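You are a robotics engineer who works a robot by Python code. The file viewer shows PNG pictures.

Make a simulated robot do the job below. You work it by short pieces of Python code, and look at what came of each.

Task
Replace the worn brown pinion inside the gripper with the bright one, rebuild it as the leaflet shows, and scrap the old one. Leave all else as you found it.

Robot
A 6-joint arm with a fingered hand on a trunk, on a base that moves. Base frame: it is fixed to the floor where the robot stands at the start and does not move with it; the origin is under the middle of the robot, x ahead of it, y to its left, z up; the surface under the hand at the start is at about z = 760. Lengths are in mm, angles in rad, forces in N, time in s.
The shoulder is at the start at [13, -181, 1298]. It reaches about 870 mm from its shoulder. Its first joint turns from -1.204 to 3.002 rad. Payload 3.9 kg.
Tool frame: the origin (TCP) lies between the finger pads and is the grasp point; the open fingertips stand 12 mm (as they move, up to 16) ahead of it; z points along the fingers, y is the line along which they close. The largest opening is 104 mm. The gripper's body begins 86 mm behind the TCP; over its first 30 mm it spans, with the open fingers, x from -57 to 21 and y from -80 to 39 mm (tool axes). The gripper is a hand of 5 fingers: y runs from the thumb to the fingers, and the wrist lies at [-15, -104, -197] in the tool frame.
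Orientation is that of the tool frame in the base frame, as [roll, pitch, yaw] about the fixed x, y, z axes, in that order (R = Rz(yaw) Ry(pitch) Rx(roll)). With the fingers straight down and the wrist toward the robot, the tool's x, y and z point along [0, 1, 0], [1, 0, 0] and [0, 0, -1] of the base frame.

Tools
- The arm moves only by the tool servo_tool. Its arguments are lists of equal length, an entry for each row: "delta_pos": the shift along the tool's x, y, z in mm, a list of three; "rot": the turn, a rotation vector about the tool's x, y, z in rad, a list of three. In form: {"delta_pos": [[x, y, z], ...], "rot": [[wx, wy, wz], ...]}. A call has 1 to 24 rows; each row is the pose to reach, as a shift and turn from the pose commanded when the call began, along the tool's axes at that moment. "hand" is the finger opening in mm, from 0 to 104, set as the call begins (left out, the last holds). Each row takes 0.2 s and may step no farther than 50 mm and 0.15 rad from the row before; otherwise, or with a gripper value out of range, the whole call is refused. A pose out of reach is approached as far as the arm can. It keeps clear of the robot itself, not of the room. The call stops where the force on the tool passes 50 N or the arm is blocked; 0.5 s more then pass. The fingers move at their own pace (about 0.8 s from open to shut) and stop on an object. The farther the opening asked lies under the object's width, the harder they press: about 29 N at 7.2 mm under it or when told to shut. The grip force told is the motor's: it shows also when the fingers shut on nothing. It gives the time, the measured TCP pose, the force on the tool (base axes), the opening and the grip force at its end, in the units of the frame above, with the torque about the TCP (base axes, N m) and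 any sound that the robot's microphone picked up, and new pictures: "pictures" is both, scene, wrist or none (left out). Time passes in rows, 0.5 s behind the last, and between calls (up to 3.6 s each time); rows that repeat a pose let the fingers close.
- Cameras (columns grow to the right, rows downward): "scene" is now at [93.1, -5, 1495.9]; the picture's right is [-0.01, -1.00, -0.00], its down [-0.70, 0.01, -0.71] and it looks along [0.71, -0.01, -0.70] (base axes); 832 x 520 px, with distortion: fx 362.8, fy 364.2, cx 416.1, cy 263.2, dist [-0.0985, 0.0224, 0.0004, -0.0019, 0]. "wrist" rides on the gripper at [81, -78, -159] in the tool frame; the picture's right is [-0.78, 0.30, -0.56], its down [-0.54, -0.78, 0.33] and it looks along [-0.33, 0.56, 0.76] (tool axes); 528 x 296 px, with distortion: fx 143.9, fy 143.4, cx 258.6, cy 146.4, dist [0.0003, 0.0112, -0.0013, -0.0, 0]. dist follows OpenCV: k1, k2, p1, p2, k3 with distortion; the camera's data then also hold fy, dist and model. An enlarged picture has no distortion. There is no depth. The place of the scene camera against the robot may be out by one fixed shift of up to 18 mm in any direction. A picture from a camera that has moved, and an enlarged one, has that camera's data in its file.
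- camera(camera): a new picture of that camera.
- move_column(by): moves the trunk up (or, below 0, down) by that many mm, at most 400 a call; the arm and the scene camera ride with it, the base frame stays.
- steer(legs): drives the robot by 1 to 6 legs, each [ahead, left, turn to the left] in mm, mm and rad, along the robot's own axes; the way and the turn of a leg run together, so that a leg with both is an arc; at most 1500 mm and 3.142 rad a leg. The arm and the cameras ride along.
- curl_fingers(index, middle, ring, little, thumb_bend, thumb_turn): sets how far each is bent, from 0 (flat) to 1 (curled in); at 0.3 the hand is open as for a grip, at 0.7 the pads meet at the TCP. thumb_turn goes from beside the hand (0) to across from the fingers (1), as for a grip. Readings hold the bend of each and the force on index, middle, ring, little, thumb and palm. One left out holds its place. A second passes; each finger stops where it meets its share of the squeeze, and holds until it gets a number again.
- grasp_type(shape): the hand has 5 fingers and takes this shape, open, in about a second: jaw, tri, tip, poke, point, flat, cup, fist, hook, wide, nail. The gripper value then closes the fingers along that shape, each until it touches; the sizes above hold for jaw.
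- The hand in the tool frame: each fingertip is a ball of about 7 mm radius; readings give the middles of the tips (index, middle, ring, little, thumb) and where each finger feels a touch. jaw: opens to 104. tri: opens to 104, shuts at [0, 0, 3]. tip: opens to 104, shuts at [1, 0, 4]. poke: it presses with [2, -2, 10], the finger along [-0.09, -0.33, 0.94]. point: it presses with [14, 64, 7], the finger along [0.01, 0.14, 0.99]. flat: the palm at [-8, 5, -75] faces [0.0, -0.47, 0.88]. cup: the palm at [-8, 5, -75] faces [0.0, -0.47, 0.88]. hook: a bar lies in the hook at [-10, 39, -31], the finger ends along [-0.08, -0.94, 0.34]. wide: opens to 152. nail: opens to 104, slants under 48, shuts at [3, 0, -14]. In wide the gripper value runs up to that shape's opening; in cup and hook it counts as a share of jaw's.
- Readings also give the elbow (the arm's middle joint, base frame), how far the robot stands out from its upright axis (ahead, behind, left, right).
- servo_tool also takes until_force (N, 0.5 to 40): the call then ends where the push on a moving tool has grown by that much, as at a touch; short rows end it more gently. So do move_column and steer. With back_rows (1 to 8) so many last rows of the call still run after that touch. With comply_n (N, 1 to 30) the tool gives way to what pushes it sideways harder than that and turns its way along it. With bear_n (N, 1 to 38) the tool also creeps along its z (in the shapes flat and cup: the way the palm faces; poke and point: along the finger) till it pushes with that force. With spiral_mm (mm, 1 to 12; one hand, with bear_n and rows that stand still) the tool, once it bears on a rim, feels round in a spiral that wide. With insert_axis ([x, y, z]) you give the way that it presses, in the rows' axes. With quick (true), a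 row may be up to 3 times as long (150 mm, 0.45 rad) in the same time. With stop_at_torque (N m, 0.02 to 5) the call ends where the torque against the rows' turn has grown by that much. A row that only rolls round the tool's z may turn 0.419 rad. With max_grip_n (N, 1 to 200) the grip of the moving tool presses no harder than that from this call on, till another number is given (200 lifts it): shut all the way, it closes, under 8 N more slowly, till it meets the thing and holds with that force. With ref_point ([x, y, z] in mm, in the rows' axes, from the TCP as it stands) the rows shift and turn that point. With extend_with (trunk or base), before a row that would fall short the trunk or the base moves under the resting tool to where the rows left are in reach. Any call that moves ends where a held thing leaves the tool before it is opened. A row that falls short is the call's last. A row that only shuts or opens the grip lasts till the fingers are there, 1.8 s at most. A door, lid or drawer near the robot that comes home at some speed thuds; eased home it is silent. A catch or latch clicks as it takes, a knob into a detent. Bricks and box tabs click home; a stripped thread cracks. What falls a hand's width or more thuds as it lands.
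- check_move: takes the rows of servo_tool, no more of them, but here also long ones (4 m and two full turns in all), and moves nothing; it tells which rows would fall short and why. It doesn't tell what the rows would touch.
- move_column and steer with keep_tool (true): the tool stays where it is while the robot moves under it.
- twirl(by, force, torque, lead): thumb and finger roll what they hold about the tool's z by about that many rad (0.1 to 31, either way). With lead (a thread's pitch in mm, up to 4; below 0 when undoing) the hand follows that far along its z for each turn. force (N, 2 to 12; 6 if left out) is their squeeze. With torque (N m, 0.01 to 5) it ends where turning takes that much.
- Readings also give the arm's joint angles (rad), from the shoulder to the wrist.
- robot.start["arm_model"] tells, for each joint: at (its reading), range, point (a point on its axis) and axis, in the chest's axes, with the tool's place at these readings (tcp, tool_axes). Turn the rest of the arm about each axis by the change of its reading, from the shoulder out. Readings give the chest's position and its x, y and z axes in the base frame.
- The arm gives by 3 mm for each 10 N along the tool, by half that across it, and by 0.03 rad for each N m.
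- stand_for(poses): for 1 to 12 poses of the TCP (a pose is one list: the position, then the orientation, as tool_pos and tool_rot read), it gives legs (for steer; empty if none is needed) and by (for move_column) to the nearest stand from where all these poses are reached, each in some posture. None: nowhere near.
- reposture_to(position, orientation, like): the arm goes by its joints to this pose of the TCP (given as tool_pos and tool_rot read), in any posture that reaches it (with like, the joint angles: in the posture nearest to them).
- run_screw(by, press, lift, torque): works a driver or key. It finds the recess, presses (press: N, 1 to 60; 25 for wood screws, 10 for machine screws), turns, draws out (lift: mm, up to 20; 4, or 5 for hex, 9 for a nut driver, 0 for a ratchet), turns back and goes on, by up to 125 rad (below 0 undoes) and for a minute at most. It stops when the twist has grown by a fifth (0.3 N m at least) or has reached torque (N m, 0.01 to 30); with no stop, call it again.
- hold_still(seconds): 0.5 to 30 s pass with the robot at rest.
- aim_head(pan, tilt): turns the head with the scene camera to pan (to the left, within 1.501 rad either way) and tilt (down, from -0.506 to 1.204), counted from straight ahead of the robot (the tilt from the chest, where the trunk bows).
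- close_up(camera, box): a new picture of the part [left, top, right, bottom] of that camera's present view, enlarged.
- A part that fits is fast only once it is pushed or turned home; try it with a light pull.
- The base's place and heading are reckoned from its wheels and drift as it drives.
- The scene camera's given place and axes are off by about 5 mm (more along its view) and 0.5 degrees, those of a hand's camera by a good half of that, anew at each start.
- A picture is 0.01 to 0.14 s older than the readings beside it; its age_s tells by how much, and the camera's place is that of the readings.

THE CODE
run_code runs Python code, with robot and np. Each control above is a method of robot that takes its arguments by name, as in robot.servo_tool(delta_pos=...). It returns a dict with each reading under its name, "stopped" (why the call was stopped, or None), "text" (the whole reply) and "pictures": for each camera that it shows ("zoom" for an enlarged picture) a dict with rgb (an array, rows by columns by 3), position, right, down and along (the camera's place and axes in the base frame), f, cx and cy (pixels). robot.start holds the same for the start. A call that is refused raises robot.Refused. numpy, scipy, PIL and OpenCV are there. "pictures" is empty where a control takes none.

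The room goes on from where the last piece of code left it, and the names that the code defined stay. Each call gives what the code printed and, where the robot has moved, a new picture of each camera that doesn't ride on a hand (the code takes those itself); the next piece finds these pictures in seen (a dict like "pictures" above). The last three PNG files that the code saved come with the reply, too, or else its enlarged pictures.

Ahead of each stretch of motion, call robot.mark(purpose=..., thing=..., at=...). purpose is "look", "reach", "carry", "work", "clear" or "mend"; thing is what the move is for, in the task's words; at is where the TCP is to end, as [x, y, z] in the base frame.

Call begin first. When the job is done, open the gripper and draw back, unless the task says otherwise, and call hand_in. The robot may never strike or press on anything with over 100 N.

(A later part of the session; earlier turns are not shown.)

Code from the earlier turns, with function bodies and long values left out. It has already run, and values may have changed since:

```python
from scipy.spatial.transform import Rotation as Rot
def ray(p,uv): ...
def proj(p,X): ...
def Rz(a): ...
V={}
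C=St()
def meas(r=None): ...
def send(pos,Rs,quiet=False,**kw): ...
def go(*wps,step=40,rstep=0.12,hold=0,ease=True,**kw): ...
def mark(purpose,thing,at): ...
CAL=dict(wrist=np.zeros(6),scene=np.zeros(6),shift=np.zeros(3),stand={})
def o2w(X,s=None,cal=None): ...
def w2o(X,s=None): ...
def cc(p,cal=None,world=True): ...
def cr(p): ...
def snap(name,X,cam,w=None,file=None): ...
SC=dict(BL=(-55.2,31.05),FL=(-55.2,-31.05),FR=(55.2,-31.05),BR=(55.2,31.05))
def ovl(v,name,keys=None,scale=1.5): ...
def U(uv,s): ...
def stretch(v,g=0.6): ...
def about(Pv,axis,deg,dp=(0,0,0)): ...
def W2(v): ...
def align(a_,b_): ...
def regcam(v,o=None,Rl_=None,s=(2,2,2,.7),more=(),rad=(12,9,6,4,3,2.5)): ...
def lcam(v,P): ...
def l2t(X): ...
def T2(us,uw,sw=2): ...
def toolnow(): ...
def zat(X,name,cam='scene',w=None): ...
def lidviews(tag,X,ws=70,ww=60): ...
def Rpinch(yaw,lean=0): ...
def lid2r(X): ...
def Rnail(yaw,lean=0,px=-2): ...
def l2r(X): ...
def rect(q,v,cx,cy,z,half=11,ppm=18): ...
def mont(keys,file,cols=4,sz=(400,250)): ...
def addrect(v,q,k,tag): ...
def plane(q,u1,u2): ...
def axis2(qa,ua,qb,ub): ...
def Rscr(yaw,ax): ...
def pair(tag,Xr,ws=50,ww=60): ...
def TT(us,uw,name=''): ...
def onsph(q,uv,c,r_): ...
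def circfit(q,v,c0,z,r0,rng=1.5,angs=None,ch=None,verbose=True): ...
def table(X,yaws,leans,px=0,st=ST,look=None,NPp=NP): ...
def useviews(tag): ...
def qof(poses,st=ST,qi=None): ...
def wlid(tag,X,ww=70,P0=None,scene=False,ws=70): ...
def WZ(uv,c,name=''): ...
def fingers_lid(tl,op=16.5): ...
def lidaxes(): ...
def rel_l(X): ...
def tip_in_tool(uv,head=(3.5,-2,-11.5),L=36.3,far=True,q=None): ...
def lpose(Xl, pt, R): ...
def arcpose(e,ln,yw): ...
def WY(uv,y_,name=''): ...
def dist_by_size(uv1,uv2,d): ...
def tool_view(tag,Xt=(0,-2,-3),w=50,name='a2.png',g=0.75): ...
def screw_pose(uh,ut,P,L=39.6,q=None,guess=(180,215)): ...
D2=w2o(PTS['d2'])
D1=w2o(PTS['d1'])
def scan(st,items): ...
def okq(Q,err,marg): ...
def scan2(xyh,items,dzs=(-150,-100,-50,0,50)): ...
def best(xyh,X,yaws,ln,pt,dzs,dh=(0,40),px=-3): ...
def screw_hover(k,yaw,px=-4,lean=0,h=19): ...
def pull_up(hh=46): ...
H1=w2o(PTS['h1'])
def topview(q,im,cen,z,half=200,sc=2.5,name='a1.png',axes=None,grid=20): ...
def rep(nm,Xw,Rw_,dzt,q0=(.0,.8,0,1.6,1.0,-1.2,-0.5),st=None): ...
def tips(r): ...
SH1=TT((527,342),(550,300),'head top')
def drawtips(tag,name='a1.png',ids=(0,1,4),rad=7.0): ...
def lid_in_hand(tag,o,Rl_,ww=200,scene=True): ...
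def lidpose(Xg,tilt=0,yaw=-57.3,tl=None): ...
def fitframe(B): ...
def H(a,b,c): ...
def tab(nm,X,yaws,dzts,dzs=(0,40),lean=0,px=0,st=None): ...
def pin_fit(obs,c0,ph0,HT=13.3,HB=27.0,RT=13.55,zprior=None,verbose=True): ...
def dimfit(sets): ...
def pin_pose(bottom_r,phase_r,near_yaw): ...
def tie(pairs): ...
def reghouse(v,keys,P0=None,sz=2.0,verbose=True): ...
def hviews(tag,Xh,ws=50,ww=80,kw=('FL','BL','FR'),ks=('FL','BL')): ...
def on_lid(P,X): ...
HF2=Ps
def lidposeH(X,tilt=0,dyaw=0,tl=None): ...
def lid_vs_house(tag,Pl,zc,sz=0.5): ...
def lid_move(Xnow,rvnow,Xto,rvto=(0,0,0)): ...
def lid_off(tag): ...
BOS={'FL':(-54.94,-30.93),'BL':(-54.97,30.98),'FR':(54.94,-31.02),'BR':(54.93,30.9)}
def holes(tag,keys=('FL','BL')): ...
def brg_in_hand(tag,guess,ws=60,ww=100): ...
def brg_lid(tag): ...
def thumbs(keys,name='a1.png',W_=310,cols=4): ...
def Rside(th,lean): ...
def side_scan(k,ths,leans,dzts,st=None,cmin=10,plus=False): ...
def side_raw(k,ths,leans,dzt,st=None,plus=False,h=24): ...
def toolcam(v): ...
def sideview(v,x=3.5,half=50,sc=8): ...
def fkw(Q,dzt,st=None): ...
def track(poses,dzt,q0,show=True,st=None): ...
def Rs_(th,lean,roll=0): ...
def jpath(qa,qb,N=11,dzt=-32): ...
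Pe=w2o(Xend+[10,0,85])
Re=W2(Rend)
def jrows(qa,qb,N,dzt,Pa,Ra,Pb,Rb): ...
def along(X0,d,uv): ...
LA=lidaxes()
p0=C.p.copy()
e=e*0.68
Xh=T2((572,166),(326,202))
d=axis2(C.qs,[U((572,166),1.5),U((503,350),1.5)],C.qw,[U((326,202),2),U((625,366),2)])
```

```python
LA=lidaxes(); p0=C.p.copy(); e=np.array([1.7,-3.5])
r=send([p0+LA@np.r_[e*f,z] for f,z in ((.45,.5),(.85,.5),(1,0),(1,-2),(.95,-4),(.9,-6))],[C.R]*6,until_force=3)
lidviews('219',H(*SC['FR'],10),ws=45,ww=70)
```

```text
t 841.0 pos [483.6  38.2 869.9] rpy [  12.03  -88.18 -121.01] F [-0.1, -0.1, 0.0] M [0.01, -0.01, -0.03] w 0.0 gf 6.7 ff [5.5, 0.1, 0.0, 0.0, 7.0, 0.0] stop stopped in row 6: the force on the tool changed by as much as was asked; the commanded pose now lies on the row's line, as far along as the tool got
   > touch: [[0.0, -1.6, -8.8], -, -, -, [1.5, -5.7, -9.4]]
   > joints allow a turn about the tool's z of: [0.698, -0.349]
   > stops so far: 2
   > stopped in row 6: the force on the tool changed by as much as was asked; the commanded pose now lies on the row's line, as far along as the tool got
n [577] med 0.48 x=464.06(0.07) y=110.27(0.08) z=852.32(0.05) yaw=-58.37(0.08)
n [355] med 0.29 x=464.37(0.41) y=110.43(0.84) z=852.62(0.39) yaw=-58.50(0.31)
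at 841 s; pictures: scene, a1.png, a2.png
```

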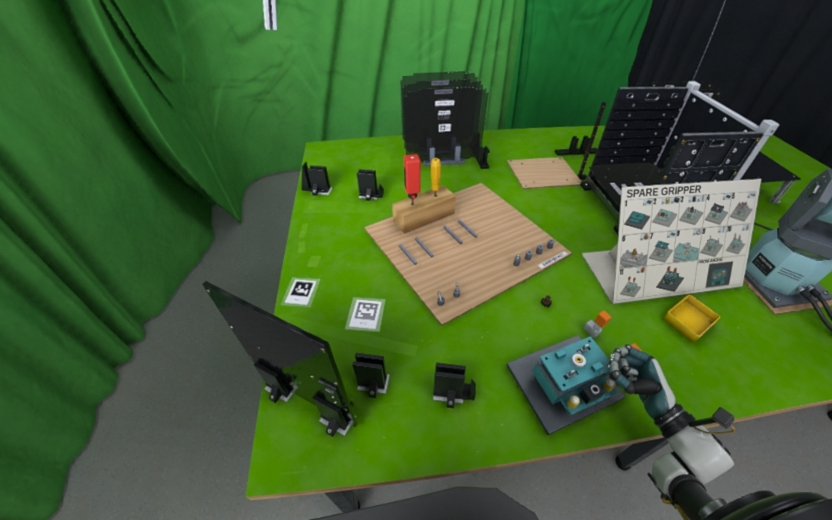

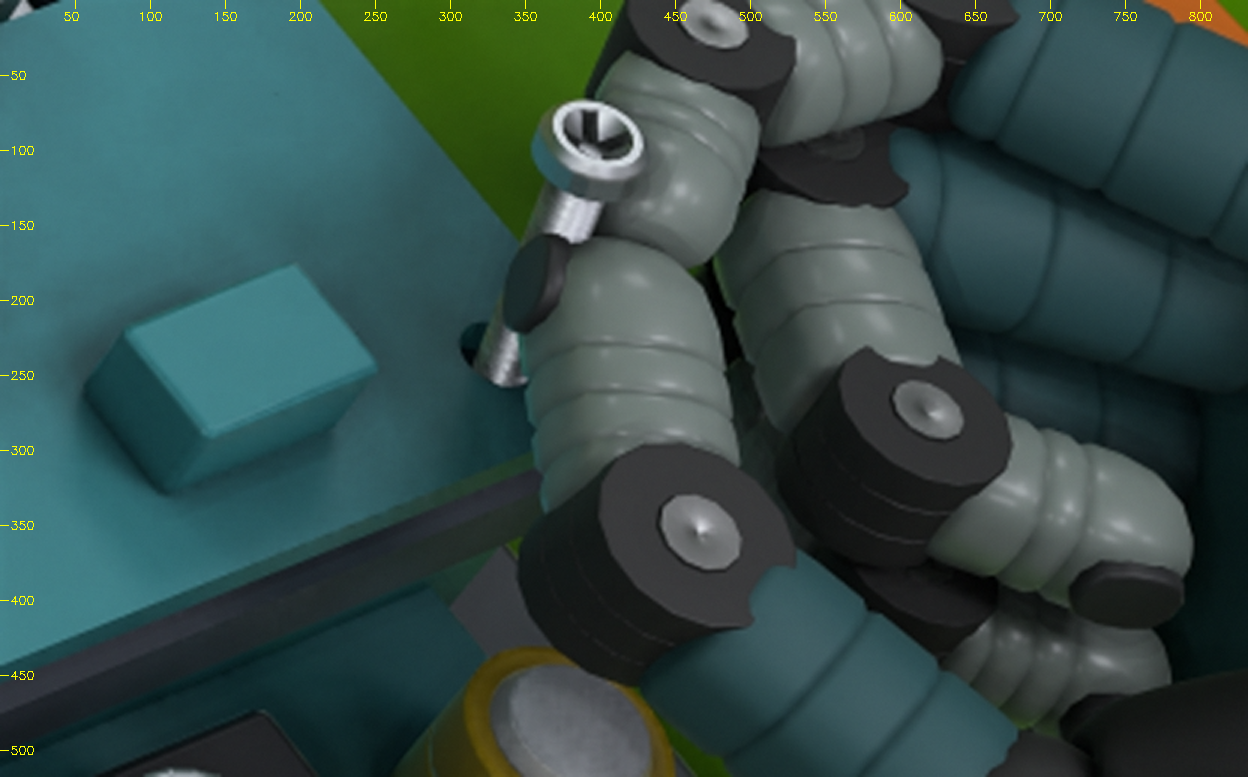

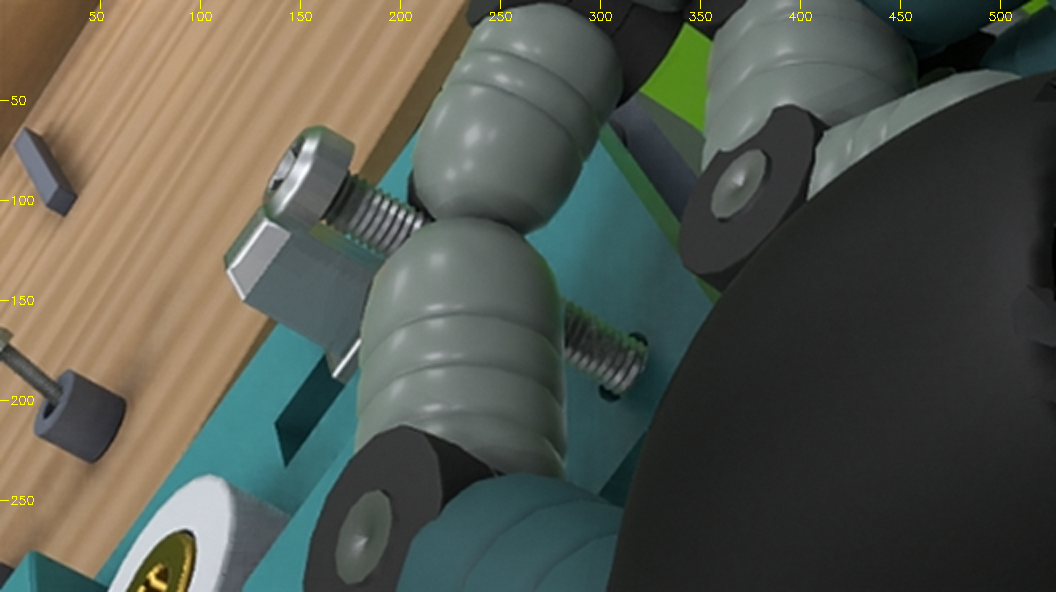

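```python
Xh=T2((592,160),(309,179))
d=axis2(C.qs,[U((592,160),1.5),U((509,360),1.5)],C.qw,[U((309,179),2),U((622,366),2)]); print(d,C.tl[1].T@d)
for c_ in (0,-4.6): print(c_,Xh+d*(c_-Xh[2])/d[2])
print(Xh+35*d)
print(BOS, SC)
P,X,yw=lid_off('219b')
from PIL import Image
ims=[]
for k in ('FL','BL','BR','FR'):
    a=snap('h'+k,w2o(H(*SC[k],0)),'scene',w=40); im=Image.fromarray(stretch(a,0.5)); W_,H_=im.size
    u=proj(cc(a),P[0]+P[1]@[*SC[k],0]); u=np.ravel(u)
    ims.append(im.crop((int(u[0]-50),int(u[1]-50),int(u[0]+50),int(u[1]+50))).resize((400,400),Image.BICUBIC))
o=Image.new('RGB',(1600,400)); [o.paste(i,(400*j,0)) for j,i in enumerate(ims)]; o.save('a2.png')
```

```text
lid [ 53.6 -27.8  31.6] tool [15.1 -3.7 -6.7] err 0.5
[ 0.04 -0.15 -0.99] [-0.98 -0.07 -0.17]
0 [ 54.91 -32.47   0.  ]
-4.6 [ 55.1  -33.15  -4.6 ]
[ 55.04 -32.91  -3.01]
{'FL': (-54.94, -30.93), 'BL': (-54.97, 30.98), 'FR': (54.94, -31.02), 'BR': (54.93, 30.9)} {'BL': (-55.2, 31.05), 'FL': (-55.2, -31.05), 'FR': (55.2, -31.05), 'BR': (55.2, 31.05)}
n [576] med 0.66 x=463.98(0.05) y=110.25(0.06) z=852.29(0.02) yaw=-58.36(0.06)
lid off [-0.03 -1.2  -0.  ] yaw -0.41 {'BL': [0.2, -0.81], 'FL': [-0.25, -0.8], 'FR': [-0.25, -1.6], 'BR': [0.2, -1.6]}
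at 841 s; pictures: a1.png, a2.png
```

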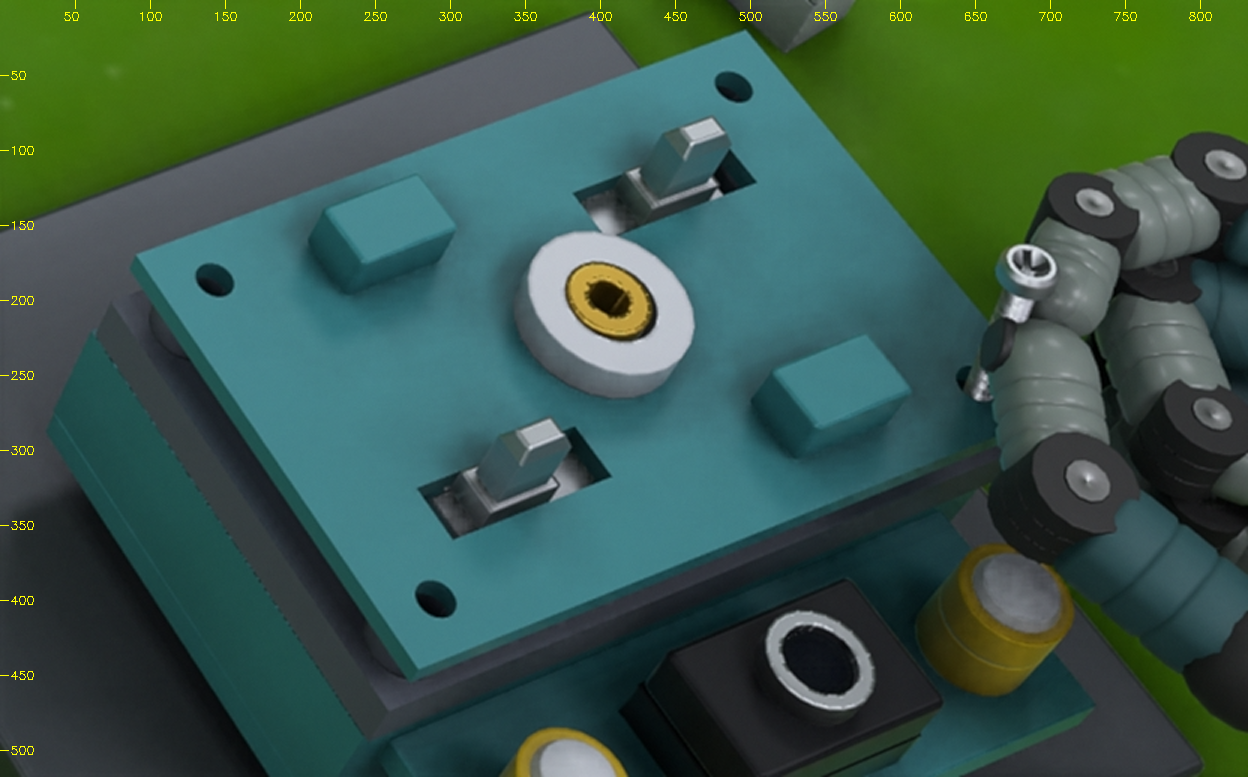

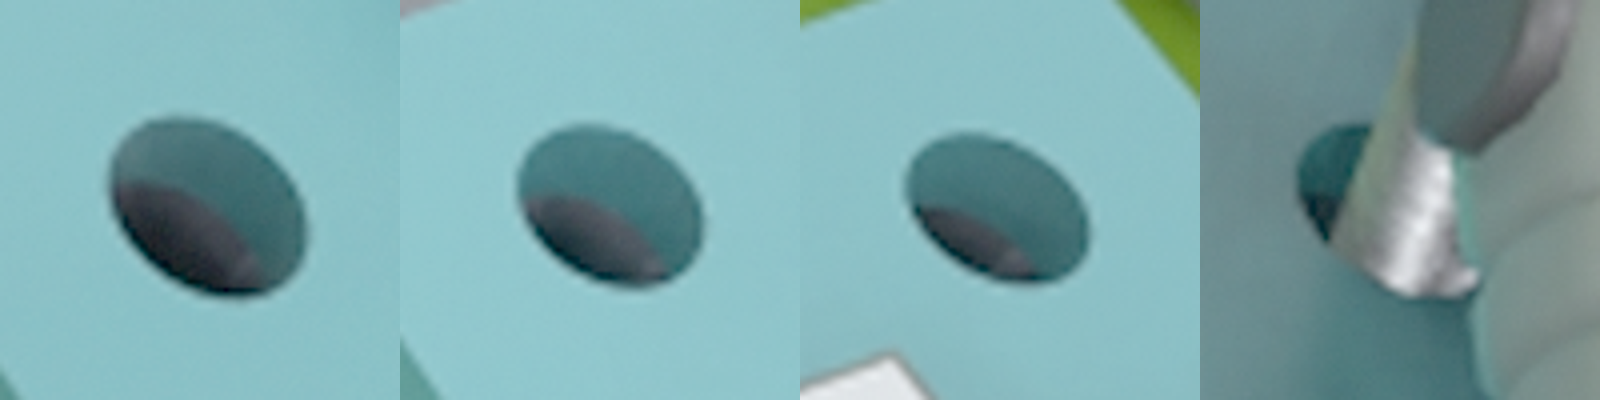

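```python
def lens(tag):
    v=V[tag]; ql=lcam(v,HF2)
    c_,r_=circfit(ql,v,(0,-63,-5),-5,6.6,rng=1.3,verbose=False)
    P=regcam(v,HF2[0],HF2[1],s=(2,2,.02,1)); X=(P[0]-HF2[0])@HF2[1]; yw=Rot.from_matrix(HF2[1].T@P[1]).as_rotvec(degrees=True)[2]
    print(tag,'lens',c_[:2].round(2),'r %.2f'%r_,'lid',X[:2].round(2),'yaw %.2f'%yw); return c_
for t in ('s186','s191','s192','s196','sL214','sL218','s219b'): lens(t)
for P_ in ((-17,3,-24),(-17,12,-24),(-17,25,-24),(-26,3,-31),(-26,-5,-33),(-42,3,-39)): print(P_,(C.tl[0]+C.tl[1]@P_).round(1))
```

```text
n [373] med 0.47 x=465.28(0.07) y=111.59(0.07) z=852.29(0.02) yaw=-58.59(0.10)
s186 lens [ -0.3  -62.69] r 7.18 lid [-0.47  0.61] yaw -0.64
n [397] med 0.46 x=465.36(0.07) y=112.01(0.07) z=852.29(0.02) yaw=-57.87(0.10)
s191 lens [ -0.24 -62.74] r 7.18 lid [-0.78  0.9 ] yaw 0.08
n [385] med 0.45 x=463.52(0.07) y=110.99(0.07) z=852.29(0.02) yaw=-57.98(0.09)
s192 lens [ -0.12 -62.65] r 7.16 lid [-0.9 -1.2] yaw -0.03
n [415] med 0.51 x=464.58(0.07) y=110.62(0.07) z=852.29(0.02) yaw=-58.12(0.09)
s196 lens [ -0.62 -62.62] r 7.14 lid [-0.02 -0.5 ] yaw -0.17
n [596] med 0.59 x=464.49(0.05) y=110.76(0.06) z=852.29(0.02) yaw=-57.97(0.06)
sL214 lens [ -0.16 -62.64] r 7.18 lid [-0.18 -0.5 ] yaw -0.02
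n [578] med 0.47 x=464.39(0.07) y=110.62(0.08) z=852.29(0.02) yaw=-58.02(0.08)
sL218 lens [ -1.55 -62.27] r 7.15 lid [-0.12 -0.66] yaw -0.07
n [576] med 0.66 x=463.98(0.05) y=110.25(0.06) z=852.29(0.02) yaw=-58.36(0.06)
s219b lens [ -0.41 -62.77] r 7.16 lid [-0.03 -1.2 ] yaw -0.41
(-17, 3, -24) [ 69.6 -35.4  -1. ]
(-17, 12, -24) [ 76.3 -29.5  -0.9]
(-17, 25, -24) [ 86.1 -20.9  -0.8]
(-26, 3, -31) [ 74.  -40.4 -10.2]
(-26, -5, -33) [ 69.4 -47.2 -10.3]
(-42, 3, -39) [ 79.1 -46.  -26.4]
at 841 s; pictures: none, as the robot has not moved
```

```python
LA=lidaxes(); p_,R_=meas(); tipo=C.p+C.R@l2t(Xh+35*d)
ax=LA@np.array([1.,0,0])   # turning about +a brings the head toward -b
Pn,Rn=about(tipo,ax,3.0)
print('new screw axis (lid)',LA.T@(Rn@C.R.T@LA@(-d)))
rep('deep',o2w(Pn+LA@[0,3.5,-7]),Rz(CAL['stand'][13][2])@Rn,10,q0=C.r['joint angles'])
Pm,Rm=about(tipo,ax,1.5)
r=send([Pm+LA@[0,1.8,.2],Pn+LA@[0,3.5,.2],Pn+LA@[0,3.6,-1.5],Pn+LA@[0,3.5,-3.5],Pn+LA@[0,3.3,-6]],[Rm]+[Rn]*4,until_force=3)
lidviews('220',H(*SC['FR'],10),ws=45,ww=70)
```

```text
new screw axis (lid) [-0.04  0.09  0.99]
deep     10 err 0.0 marg 0.69 sv 36 vis 44 [-0.18  0.58  0.    0.73 -0.03  1.19  2.17] {'grip': 56, 'table': 20}
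t 842.3 pos [484.7  42.6 864.9] rpy [  29.34  -85.26 -138.37] F [-0.5, -0.7, -0.1] M [0.0, 0.02, 0.01] w 0.0 gf 5.9 ff [5.4, 0.0, 0.0, 0.1, 7.0, 0.1] stop None
   > touch: [[0.3, -2.3, -8.9], -, -, -, [1.8, -4.7, -9.1]]
   > joints allow a turn about the tool's z of: [0.698, -0.175]
   > stops so far: 2
n [565] med 0.43 x=464.14(0.07) y=110.38(0.08) z=852.32(0.05) yaw=-58.16(0.08)
n [362] med 0.31 x=463.57(0.47) y=111.26(0.92) z=853.33(0.37) yaw=-58.24(0.33)
at 842 s; pictures: scene, a1.png, a2.png
```

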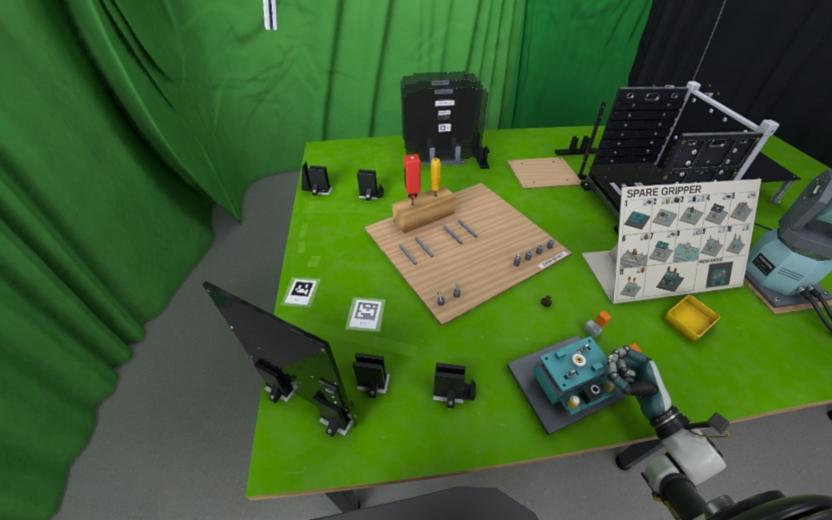

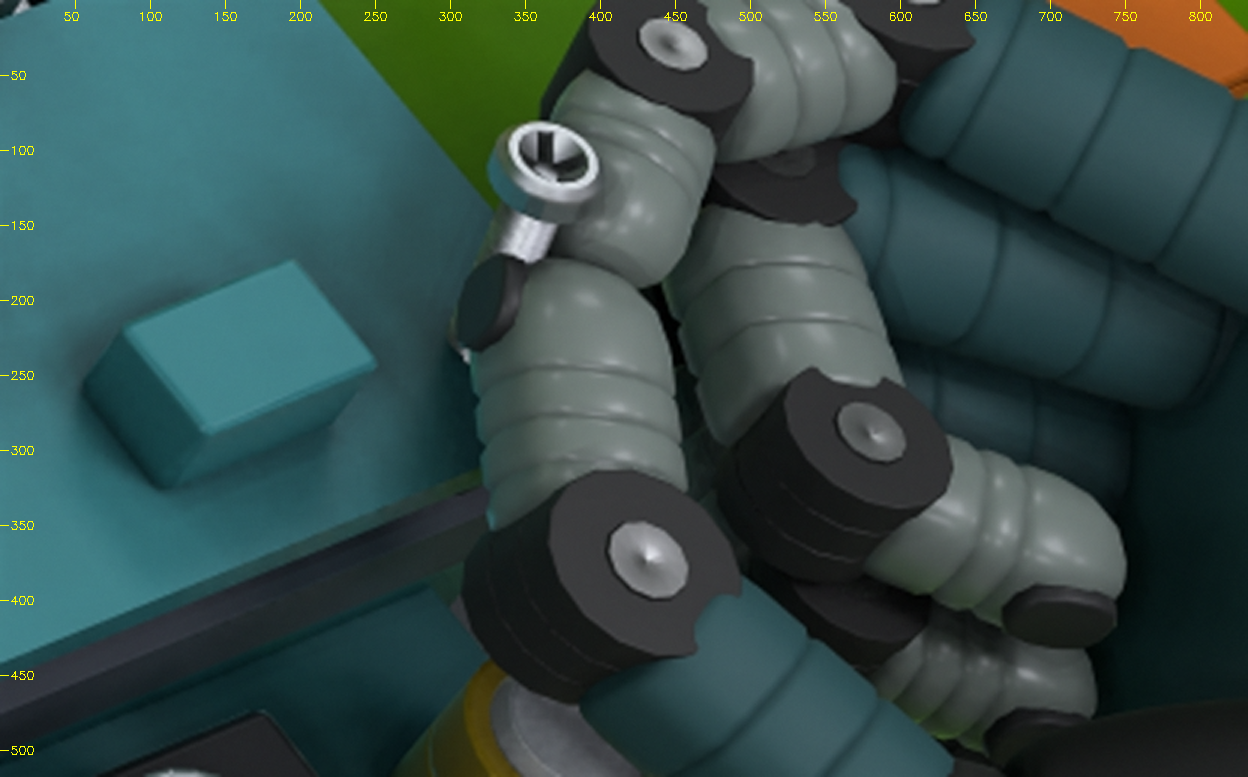

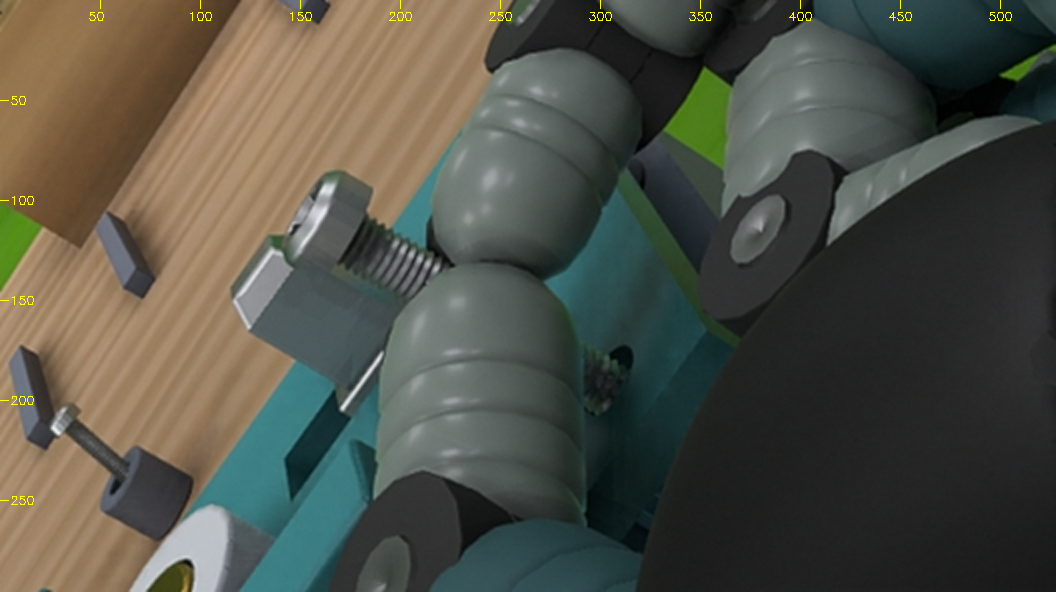

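```python
Xh=T2((545,181),(329,220))
d=axis2(C.qs,[U((545,181),1.5),U((520,247),1.5)],C.qw,[U((329,220),2),U((603,380),2)]); print(d,C.tl[1].T@d)
print(Xh+d*(-Xh[2])/d[2], Xh+35*d)
for P_ in ((-17,3,-24),(-26,3,-31),(-26,-5,-33),(-6,-20,-16),(-8,-35,-24),(-8,-48,-24),(-3,25,-14),(-3,40,-20)): print(P_,(C.tl[0]+C.tl[1]@P_).round(1))
```

```text
lid [ 52.  -26.7  26.4] tool [15.4 -3.5 -7.1] err 0.4
[ 0.06 -0.15 -0.99] [-0.97 -0.09 -0.23]
[ 53.67 -30.73   0.  ] [ 54.19 -31.96  -8.16]
(-17, 3, -24) [ 67.4 -32.5  -6.9]
(-26, 3, -31) [ 71.9 -37.1 -16.3]
(-26, -5, -33) [ 67.1 -43.8 -16.8]
(-6, -20, -16) [ 45.  -42.5   3.8]
(-8, -35, -24) [ 39.  -58.2   0.6]
(-8, -48, -24) [ 29.2 -66.8   0.1]
(-3, 25, -14) [ 77.7 -11.7   8.7]
(-3, 40, -20) [92.9 -6.4  8.8]
at 842 s; pictures: none, as the robot has not moved
```

```python
mark('clear','screw in the front right hole',C.p)
r=send([C.p]*3,[C.R]*3,hand=16); print(r['text'].split('joint angles')[0][-420:])
lidviews('221',H(*SC['FR'],10),ws=45,ww=70)
```

```text
t 844.1 pos [484.8  42.5 865.1] rpy [  30.42  -85.26 -139.4 ] F [-0.5, -0.6, 0.1] M [-0.02, 0.04, 0.03] w 16.9 gf 0.1 ff [0.0, 0.1, 0.0, 0.0, 0.1, 0.0] stop None
   > mean force: [0.1, -0.27, 0.06]
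   > joints allow a turn about the tool's z of: [0.698, -0.175]
   > stops so far: 2
time_s: 844.1
tool_pos: [484.8, 42.5, 865.1]
tool_rot: [0.531, -1.488, -2.433]
force: [-0.5, -0.6, 0.1]
mean force: [0.1, -0.27, 0.06]
moment: [-0.02, 0.04, 0.03]
grip_width: 16.9
grasp_force: 0.1
shape: nail
bend: [0.73, 0.93, 0.95, 0.96, 0.5, 1.0]
finger forces: [0.0, 0.1, 0.0, 0.0, 0.1, 0.0]
fingertips: [[3.4, 14.6, -14.8], [-8.2, -4.1, -48.4], [-24.9, -6.3, -56.4], [-36.9, -7.3, -61.9], [1.7, -16.1, -15.4]]

n [566] med 0.44 x=464.21(0.07) y=110.36(0.08) z=852.32(0.05) yaw=-58.07(0.08)
n [379] med 0.37 x=463.92(0.45) y=112.37(0.70) z=853.00(0.31) yaw=-58.17(0.35)
at 844 s; pictures: scene, a1.png, a2.png
```

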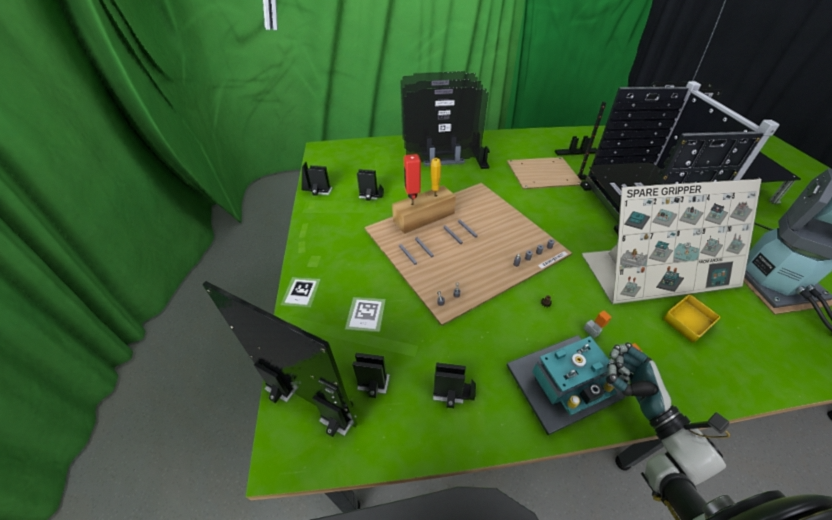

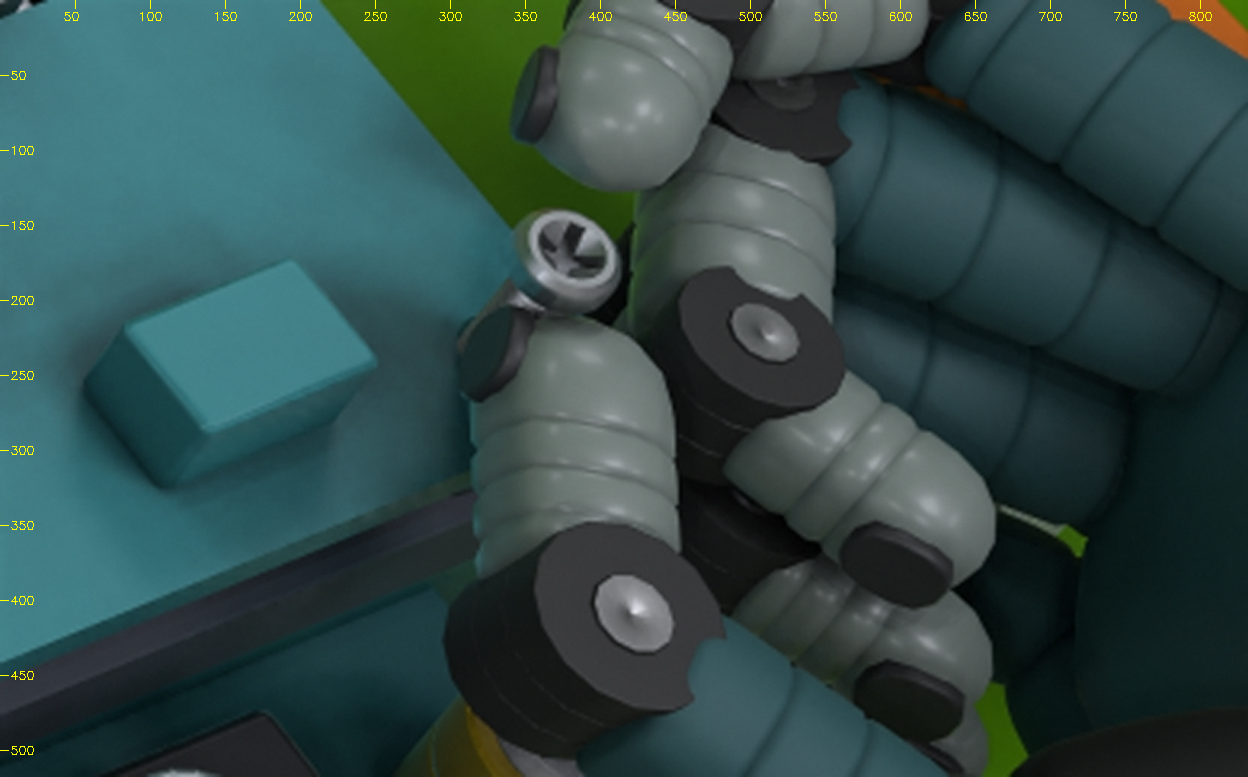

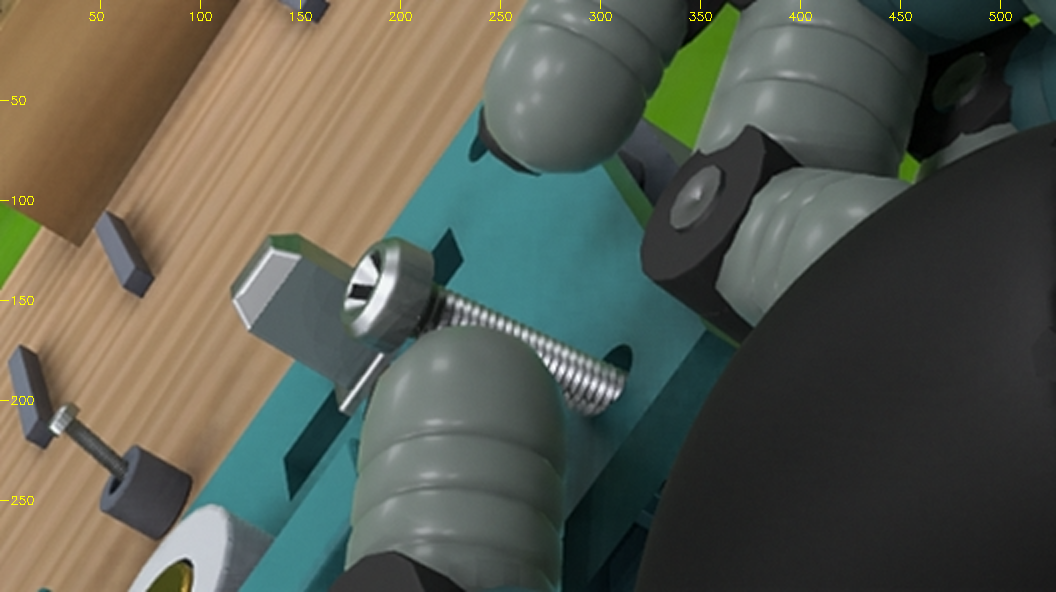

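```python
Xh=T2((567,262),(388,292))
d=axis2(C.qs,[U((567,262),1.5),U((497,325),1.5)],C.qw,[U((388,292),2),U((603,386),2)]); print(d,C.tl[1].T@d)
print(Xh+d*(-Xh[2])/d[2], Xh+35*d)
tb=C.tl[0]+C.tl[1]@np.array([1.7,-16.1,-15.4]); print('thumb ball',tb)
e=tb-Xh; print('along',e@d,'perp',np.linalg.norm(e-(e@d)*d))
```

```text
lid [ 51.8 -32.5  20.8] tool [  9.7  -7.8 -10.6] err 0.1
[ 0.09  0.12 -0.99] [-0.99  0.11 -0.04]
[ 53.74 -30.05   0.  ] [ 55.06 -28.39 -13.82]
thumb ball [ 48.5  -40.98  12.1 ]
along 7.267714900862087 perp 10.206965670468369
at 844 s; pictures: none, as the robot has not moved
```

```python
LA=lidaxes(); p0=C.p.copy(); e=np.array([.55,-.83,0])
Rh=W2(Rs_(70,91,-2))
mark('clear','screw in the front right hole',Pe)
r=send([p0+LA@(e*s+[0,0,z]) for s,z in ((3,0),(8,0),(14,1),(17,6))],[C.R]*4,until_force=4)
if not r['stopped']:
    r=go((C.p+[0,0,30],Rh),(Pe,Re),step=25)
a=snap('s222',w2o(H(20,-10,2)),'scene',w=85); ovl(a,'a1.png',keys=['x'])
```

```text
t 845.4 pos [475.9  28.  871.1] rpy [  28.36  -85.31 -137.28] F [0.1, -0.2, 0.5] M [-0.03, 0.04, -0.01] w 16.9 gf 0.0 ff [0.0, 0.1, 0.0, 0.0, 0.0, 0.0] stop None
   > joints allow a turn about the tool's z of: [0.698, -0.175]
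   > stops so far: 2
t 846.7 pos [493.5  44.8 953.8] rpy [  57.3   -87.83 -170.11] F [-0.6, 0.6, -0.1] M [-0.03, 0.0, -0.01] w 16.9 gf 0.1 ff [0.0, 0.0, 0.1, 0.0, 0.0, 0.1] stop None
   > joints allow a turn about the tool's z of: [0.524, -1.047]
   > stops so far: 2
at 847 s; pictures: scene, a1.png
```

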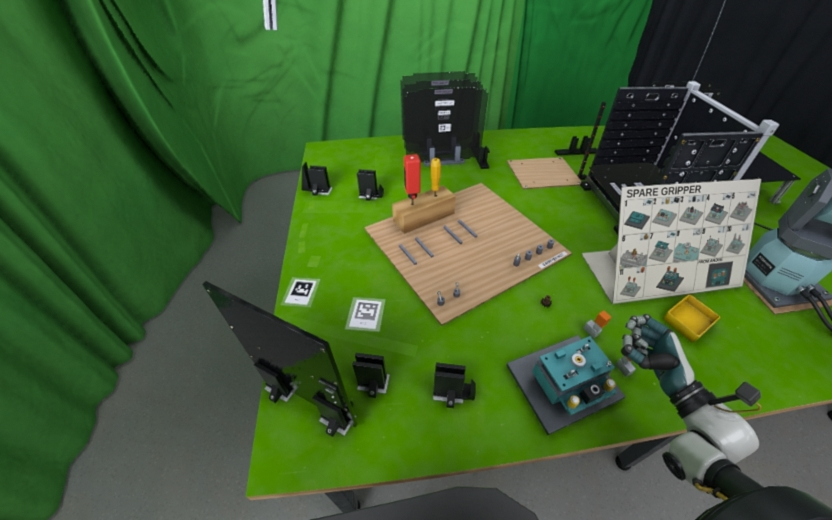

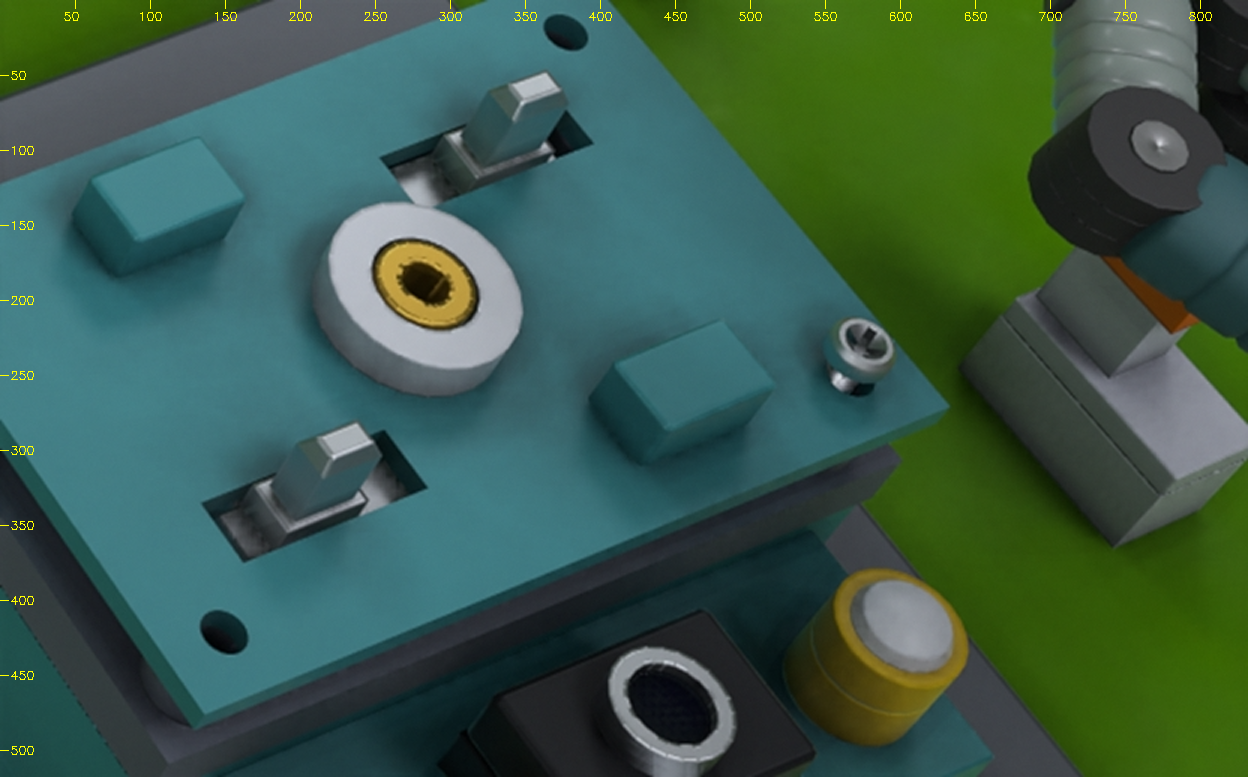

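```python
print(D1,D2,H1,SH1)
a=snap('s223',(D1+D2)/2+[0,0,10],'scene',w=55); ovl(a,'a1.png',keys=['x'])
b=snap('s223h',H1+[0,0,5],'scene',w=55); ovl(b,'a2.png',keys=['x'])
v=V['s222']; ql=lcam(v,HF2); o,vv=ray(ql,U((865,343),1.5))
for c_ in (7,8,9,10,11): print(c_,o+vv*(c_-o[2])/vv[2])
```

```text
[649.09 392.38 784.2 ] [681.91 354.77 784.19] [819.52 197.41 792.9 ] [821.26 196.03 804.62]
7 [ 55.41 -30.37   7.  ]
8 [ 54.67 -30.67   8.  ]
9 [ 53.93 -30.96   9.  ]
10 [ 53.18 -31.25  10.  ]
11 [ 52.44 -31.55  11.  ]
at 847 s; pictures: a1.png, a2.png
```

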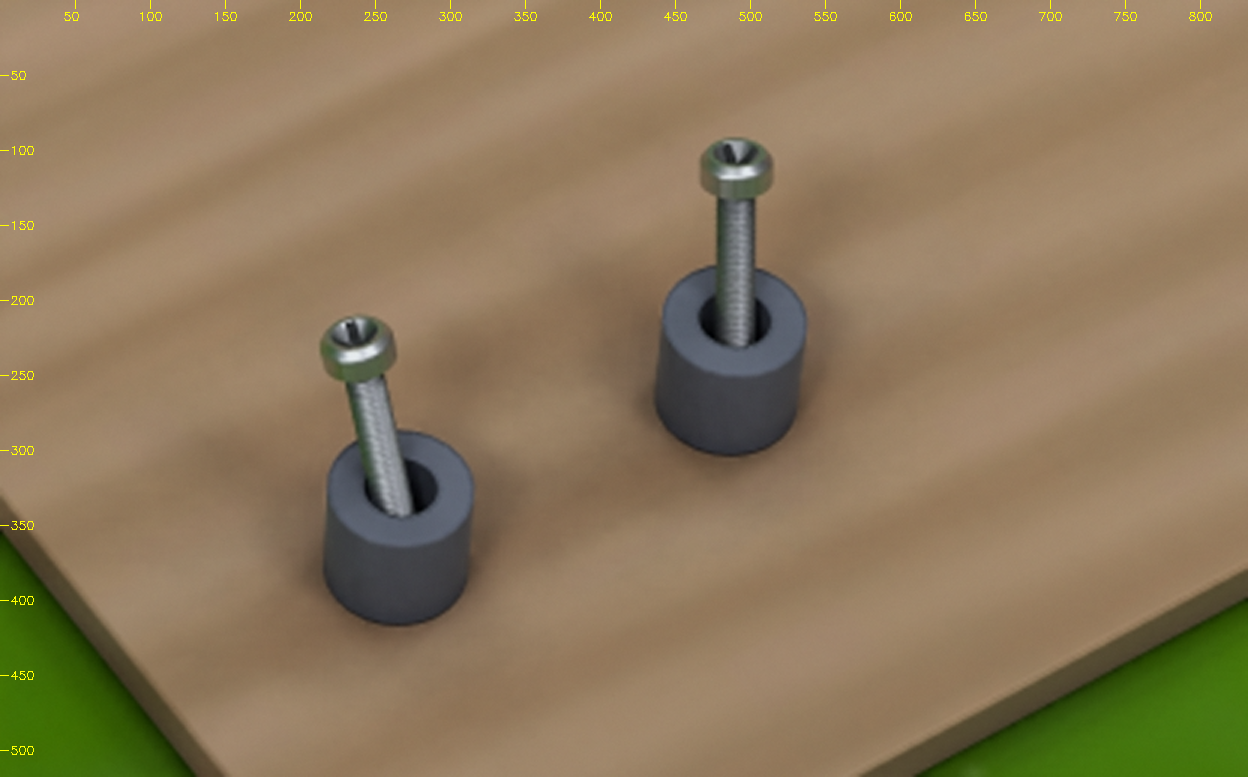

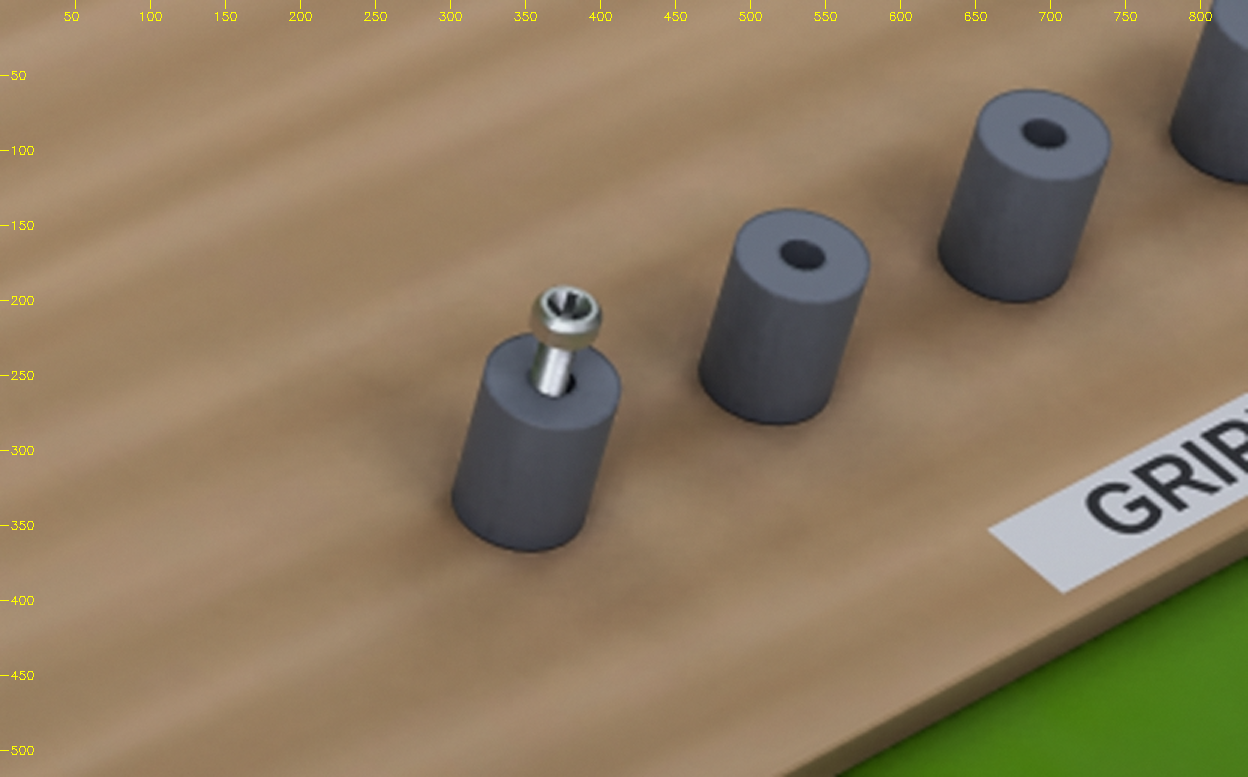

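```python
q=cr(V['s223'])
def atz(q,uv,z,s=1.5):
    o,v=ray(q,U(uv,s)); return o+v*(z-o[2])/v[2]
for nm,uh,up in (('d1',(356,332),(401,488)),('d2',(737,154),(735,321))):
    Pp=atz(q,up,784.2)
    for z in (803.5,804.5,805.5):
        Ph=atz(q,uh,z); e=Ph-Pp; lean=np.degrees(np.arctan2(np.hypot(*e[:2]),z-776))
        print(nm,'post',Pp.round(1),'head',Ph.round(1),'off',e[:2].round(1),'lean %.1f toward %.0f'%(lean,np.degrees(np.arctan2(e[1],e[0]))))
tab('d2',o2w(D2)+[0,0,-3],range(100,171,10),(10,-10,-30),dzs=(0,60))
tab('d1',o2w(D1)+[0,0,-3],range(100,171,10),(10,-10,-30),dzs=(0,60))
for k in ('FL','BL','BR'): tab(k,H(*SC[k],2),range(120,201,10),(10,-10,-30),dzs=(0,40))
```

```text
d1 post [649.2 392.6 784.2] head [656.7 399.7 803.5] off [7.5 7.1] lean 20.6 toward 44
d1 post [649.2 392.6 784.2] head [655.8 399.7 804.5] off [6.6 7. ] lean 18.8 toward 47
d1 post [649.2 392.6 784.2] head [655.  399.6 805.5] off [5.8 7. ] lean 17.1 toward 50
d2 post [681.9 355.  784.2] head [692.2 357.1 803.5] off [10.3  2.1] lean 21.0 toward 11
d2 post [681.9 355.  784.2] head [691.3 357.1 804.5] off [9.5 2.1] lean 18.8 toward 12
d2 post [681.9 355.  784.2] head [690.4 357.1 805.5] off [8.6 2. ] lean 16.7 toward 13
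d2 10 100:s56/v-4/c51 110:s59/v10/c54 120:s52/v5/c61 130:s39/v-6/c74 140:-- 150:-- 160:-- 170:--
d2 -10 100:s69/v-3/c33 110:s73/v11/c35 120:s67/v8/c41 130:s56/v-4/c51 140:s40/v-8/c68 150:-- 160:-- 170:--
d2 -30 100:s79/v-2/c15 110:s85/v12/c17 120:s80/v11/c22 130:s70/v-1/c32 140:s57/v-5/c45 150:s38/v6/c64 160:-- 170:--
d1 10 100:s66/v-12/c38 110:s72/v3/c40 120:s78/v8/c44 130:s69/v-4/c50 140:s56/v-16/c59 150:s38/v-6/c74 160:-- 170:--
d1 -10 100:s75/v-11/c29 110:s80/v3/c31 120:s86/v11/c33 130:s80/v-1/c35 140:s69/v-12/c41 150:s54/v-3/c53 160:s33/v13/c73 170:--
d1 -30 100:s83/v-10/c18 110:s87/v4/c18 120:s92/v13/c18 130:s90/v0/c19 140:s80/v-8/c23 150:s67/v0/c33 160:s51/v15/c49 170:s26/v33/c73
FL 10 120:-- 130:-- 140:-- 150:-- 160:-- 170:s3/v22/c77 180:s20/v19/c77 190:s35/v15/c77 200:s45/v10/c77
FL -10 120:-- 130:-- 140:-- 150:-- 160:-- 170:-- 180:-- 190:s22/v15/c77 200:s36/v11/c77
FL -30 120:-- 130:-- 140:-- 150:-- 160:-- 170:-- 180:-- 190:-- 200:s25/v11/c77
BL 10 120:s50/v-12/c77 130:s48/v5/c77 140:s47/v24/c77 150:s47/v30/c77 160:s50/v29/c77 170:s54/v27/c77 180:s58/v24/c77 190:s63/v20/c77 200:s67/v16/c77
BL -10 120:s38/v-14/c77 130:s33/v4/c77 140:s31/v23/c77 150:s34/v31/c77 160:s39/v30/c77 170:s45/v28/c77 180:s52/v25/c77 190:s58/v21/c77 200:s63/v16/c77
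BL -30 120:s17/v-13/c77 130:-- 140:-- 150:-- 160:s23/v30/c77 170:s35/v28/c77 180:s44/v25/c77 190:s52/v21/c77 200:s58/v16/c77
BR 10 120:s33/v7/c77 130:s34/v22/c78 140:s39/v34/c79 150:s44/v33/c81 160:s49/v31/c84 170:s53/v29/c86 180:s55/v27/c88 190:s54/v24/c99 200:s50/v21/c99
BR -10 120:-- 130:-- 140:s20/v35/c79 150:s33/v33/c81 160:s42/v31/c84 170:s48/v29/c86 180:s52/v27/c88 190:s54/v25/c99 200:s53/v21/c99
BR -30 120:-- 130:-- 140:-- 150:s14/v34/c81 160:s32/v32/c84 170:s41/v30/c86 180:s48/v28/c88 190:s52/v26/c99 200:s54/v21/c99
at 847 s; pictures: none, as the robot has not moved
```

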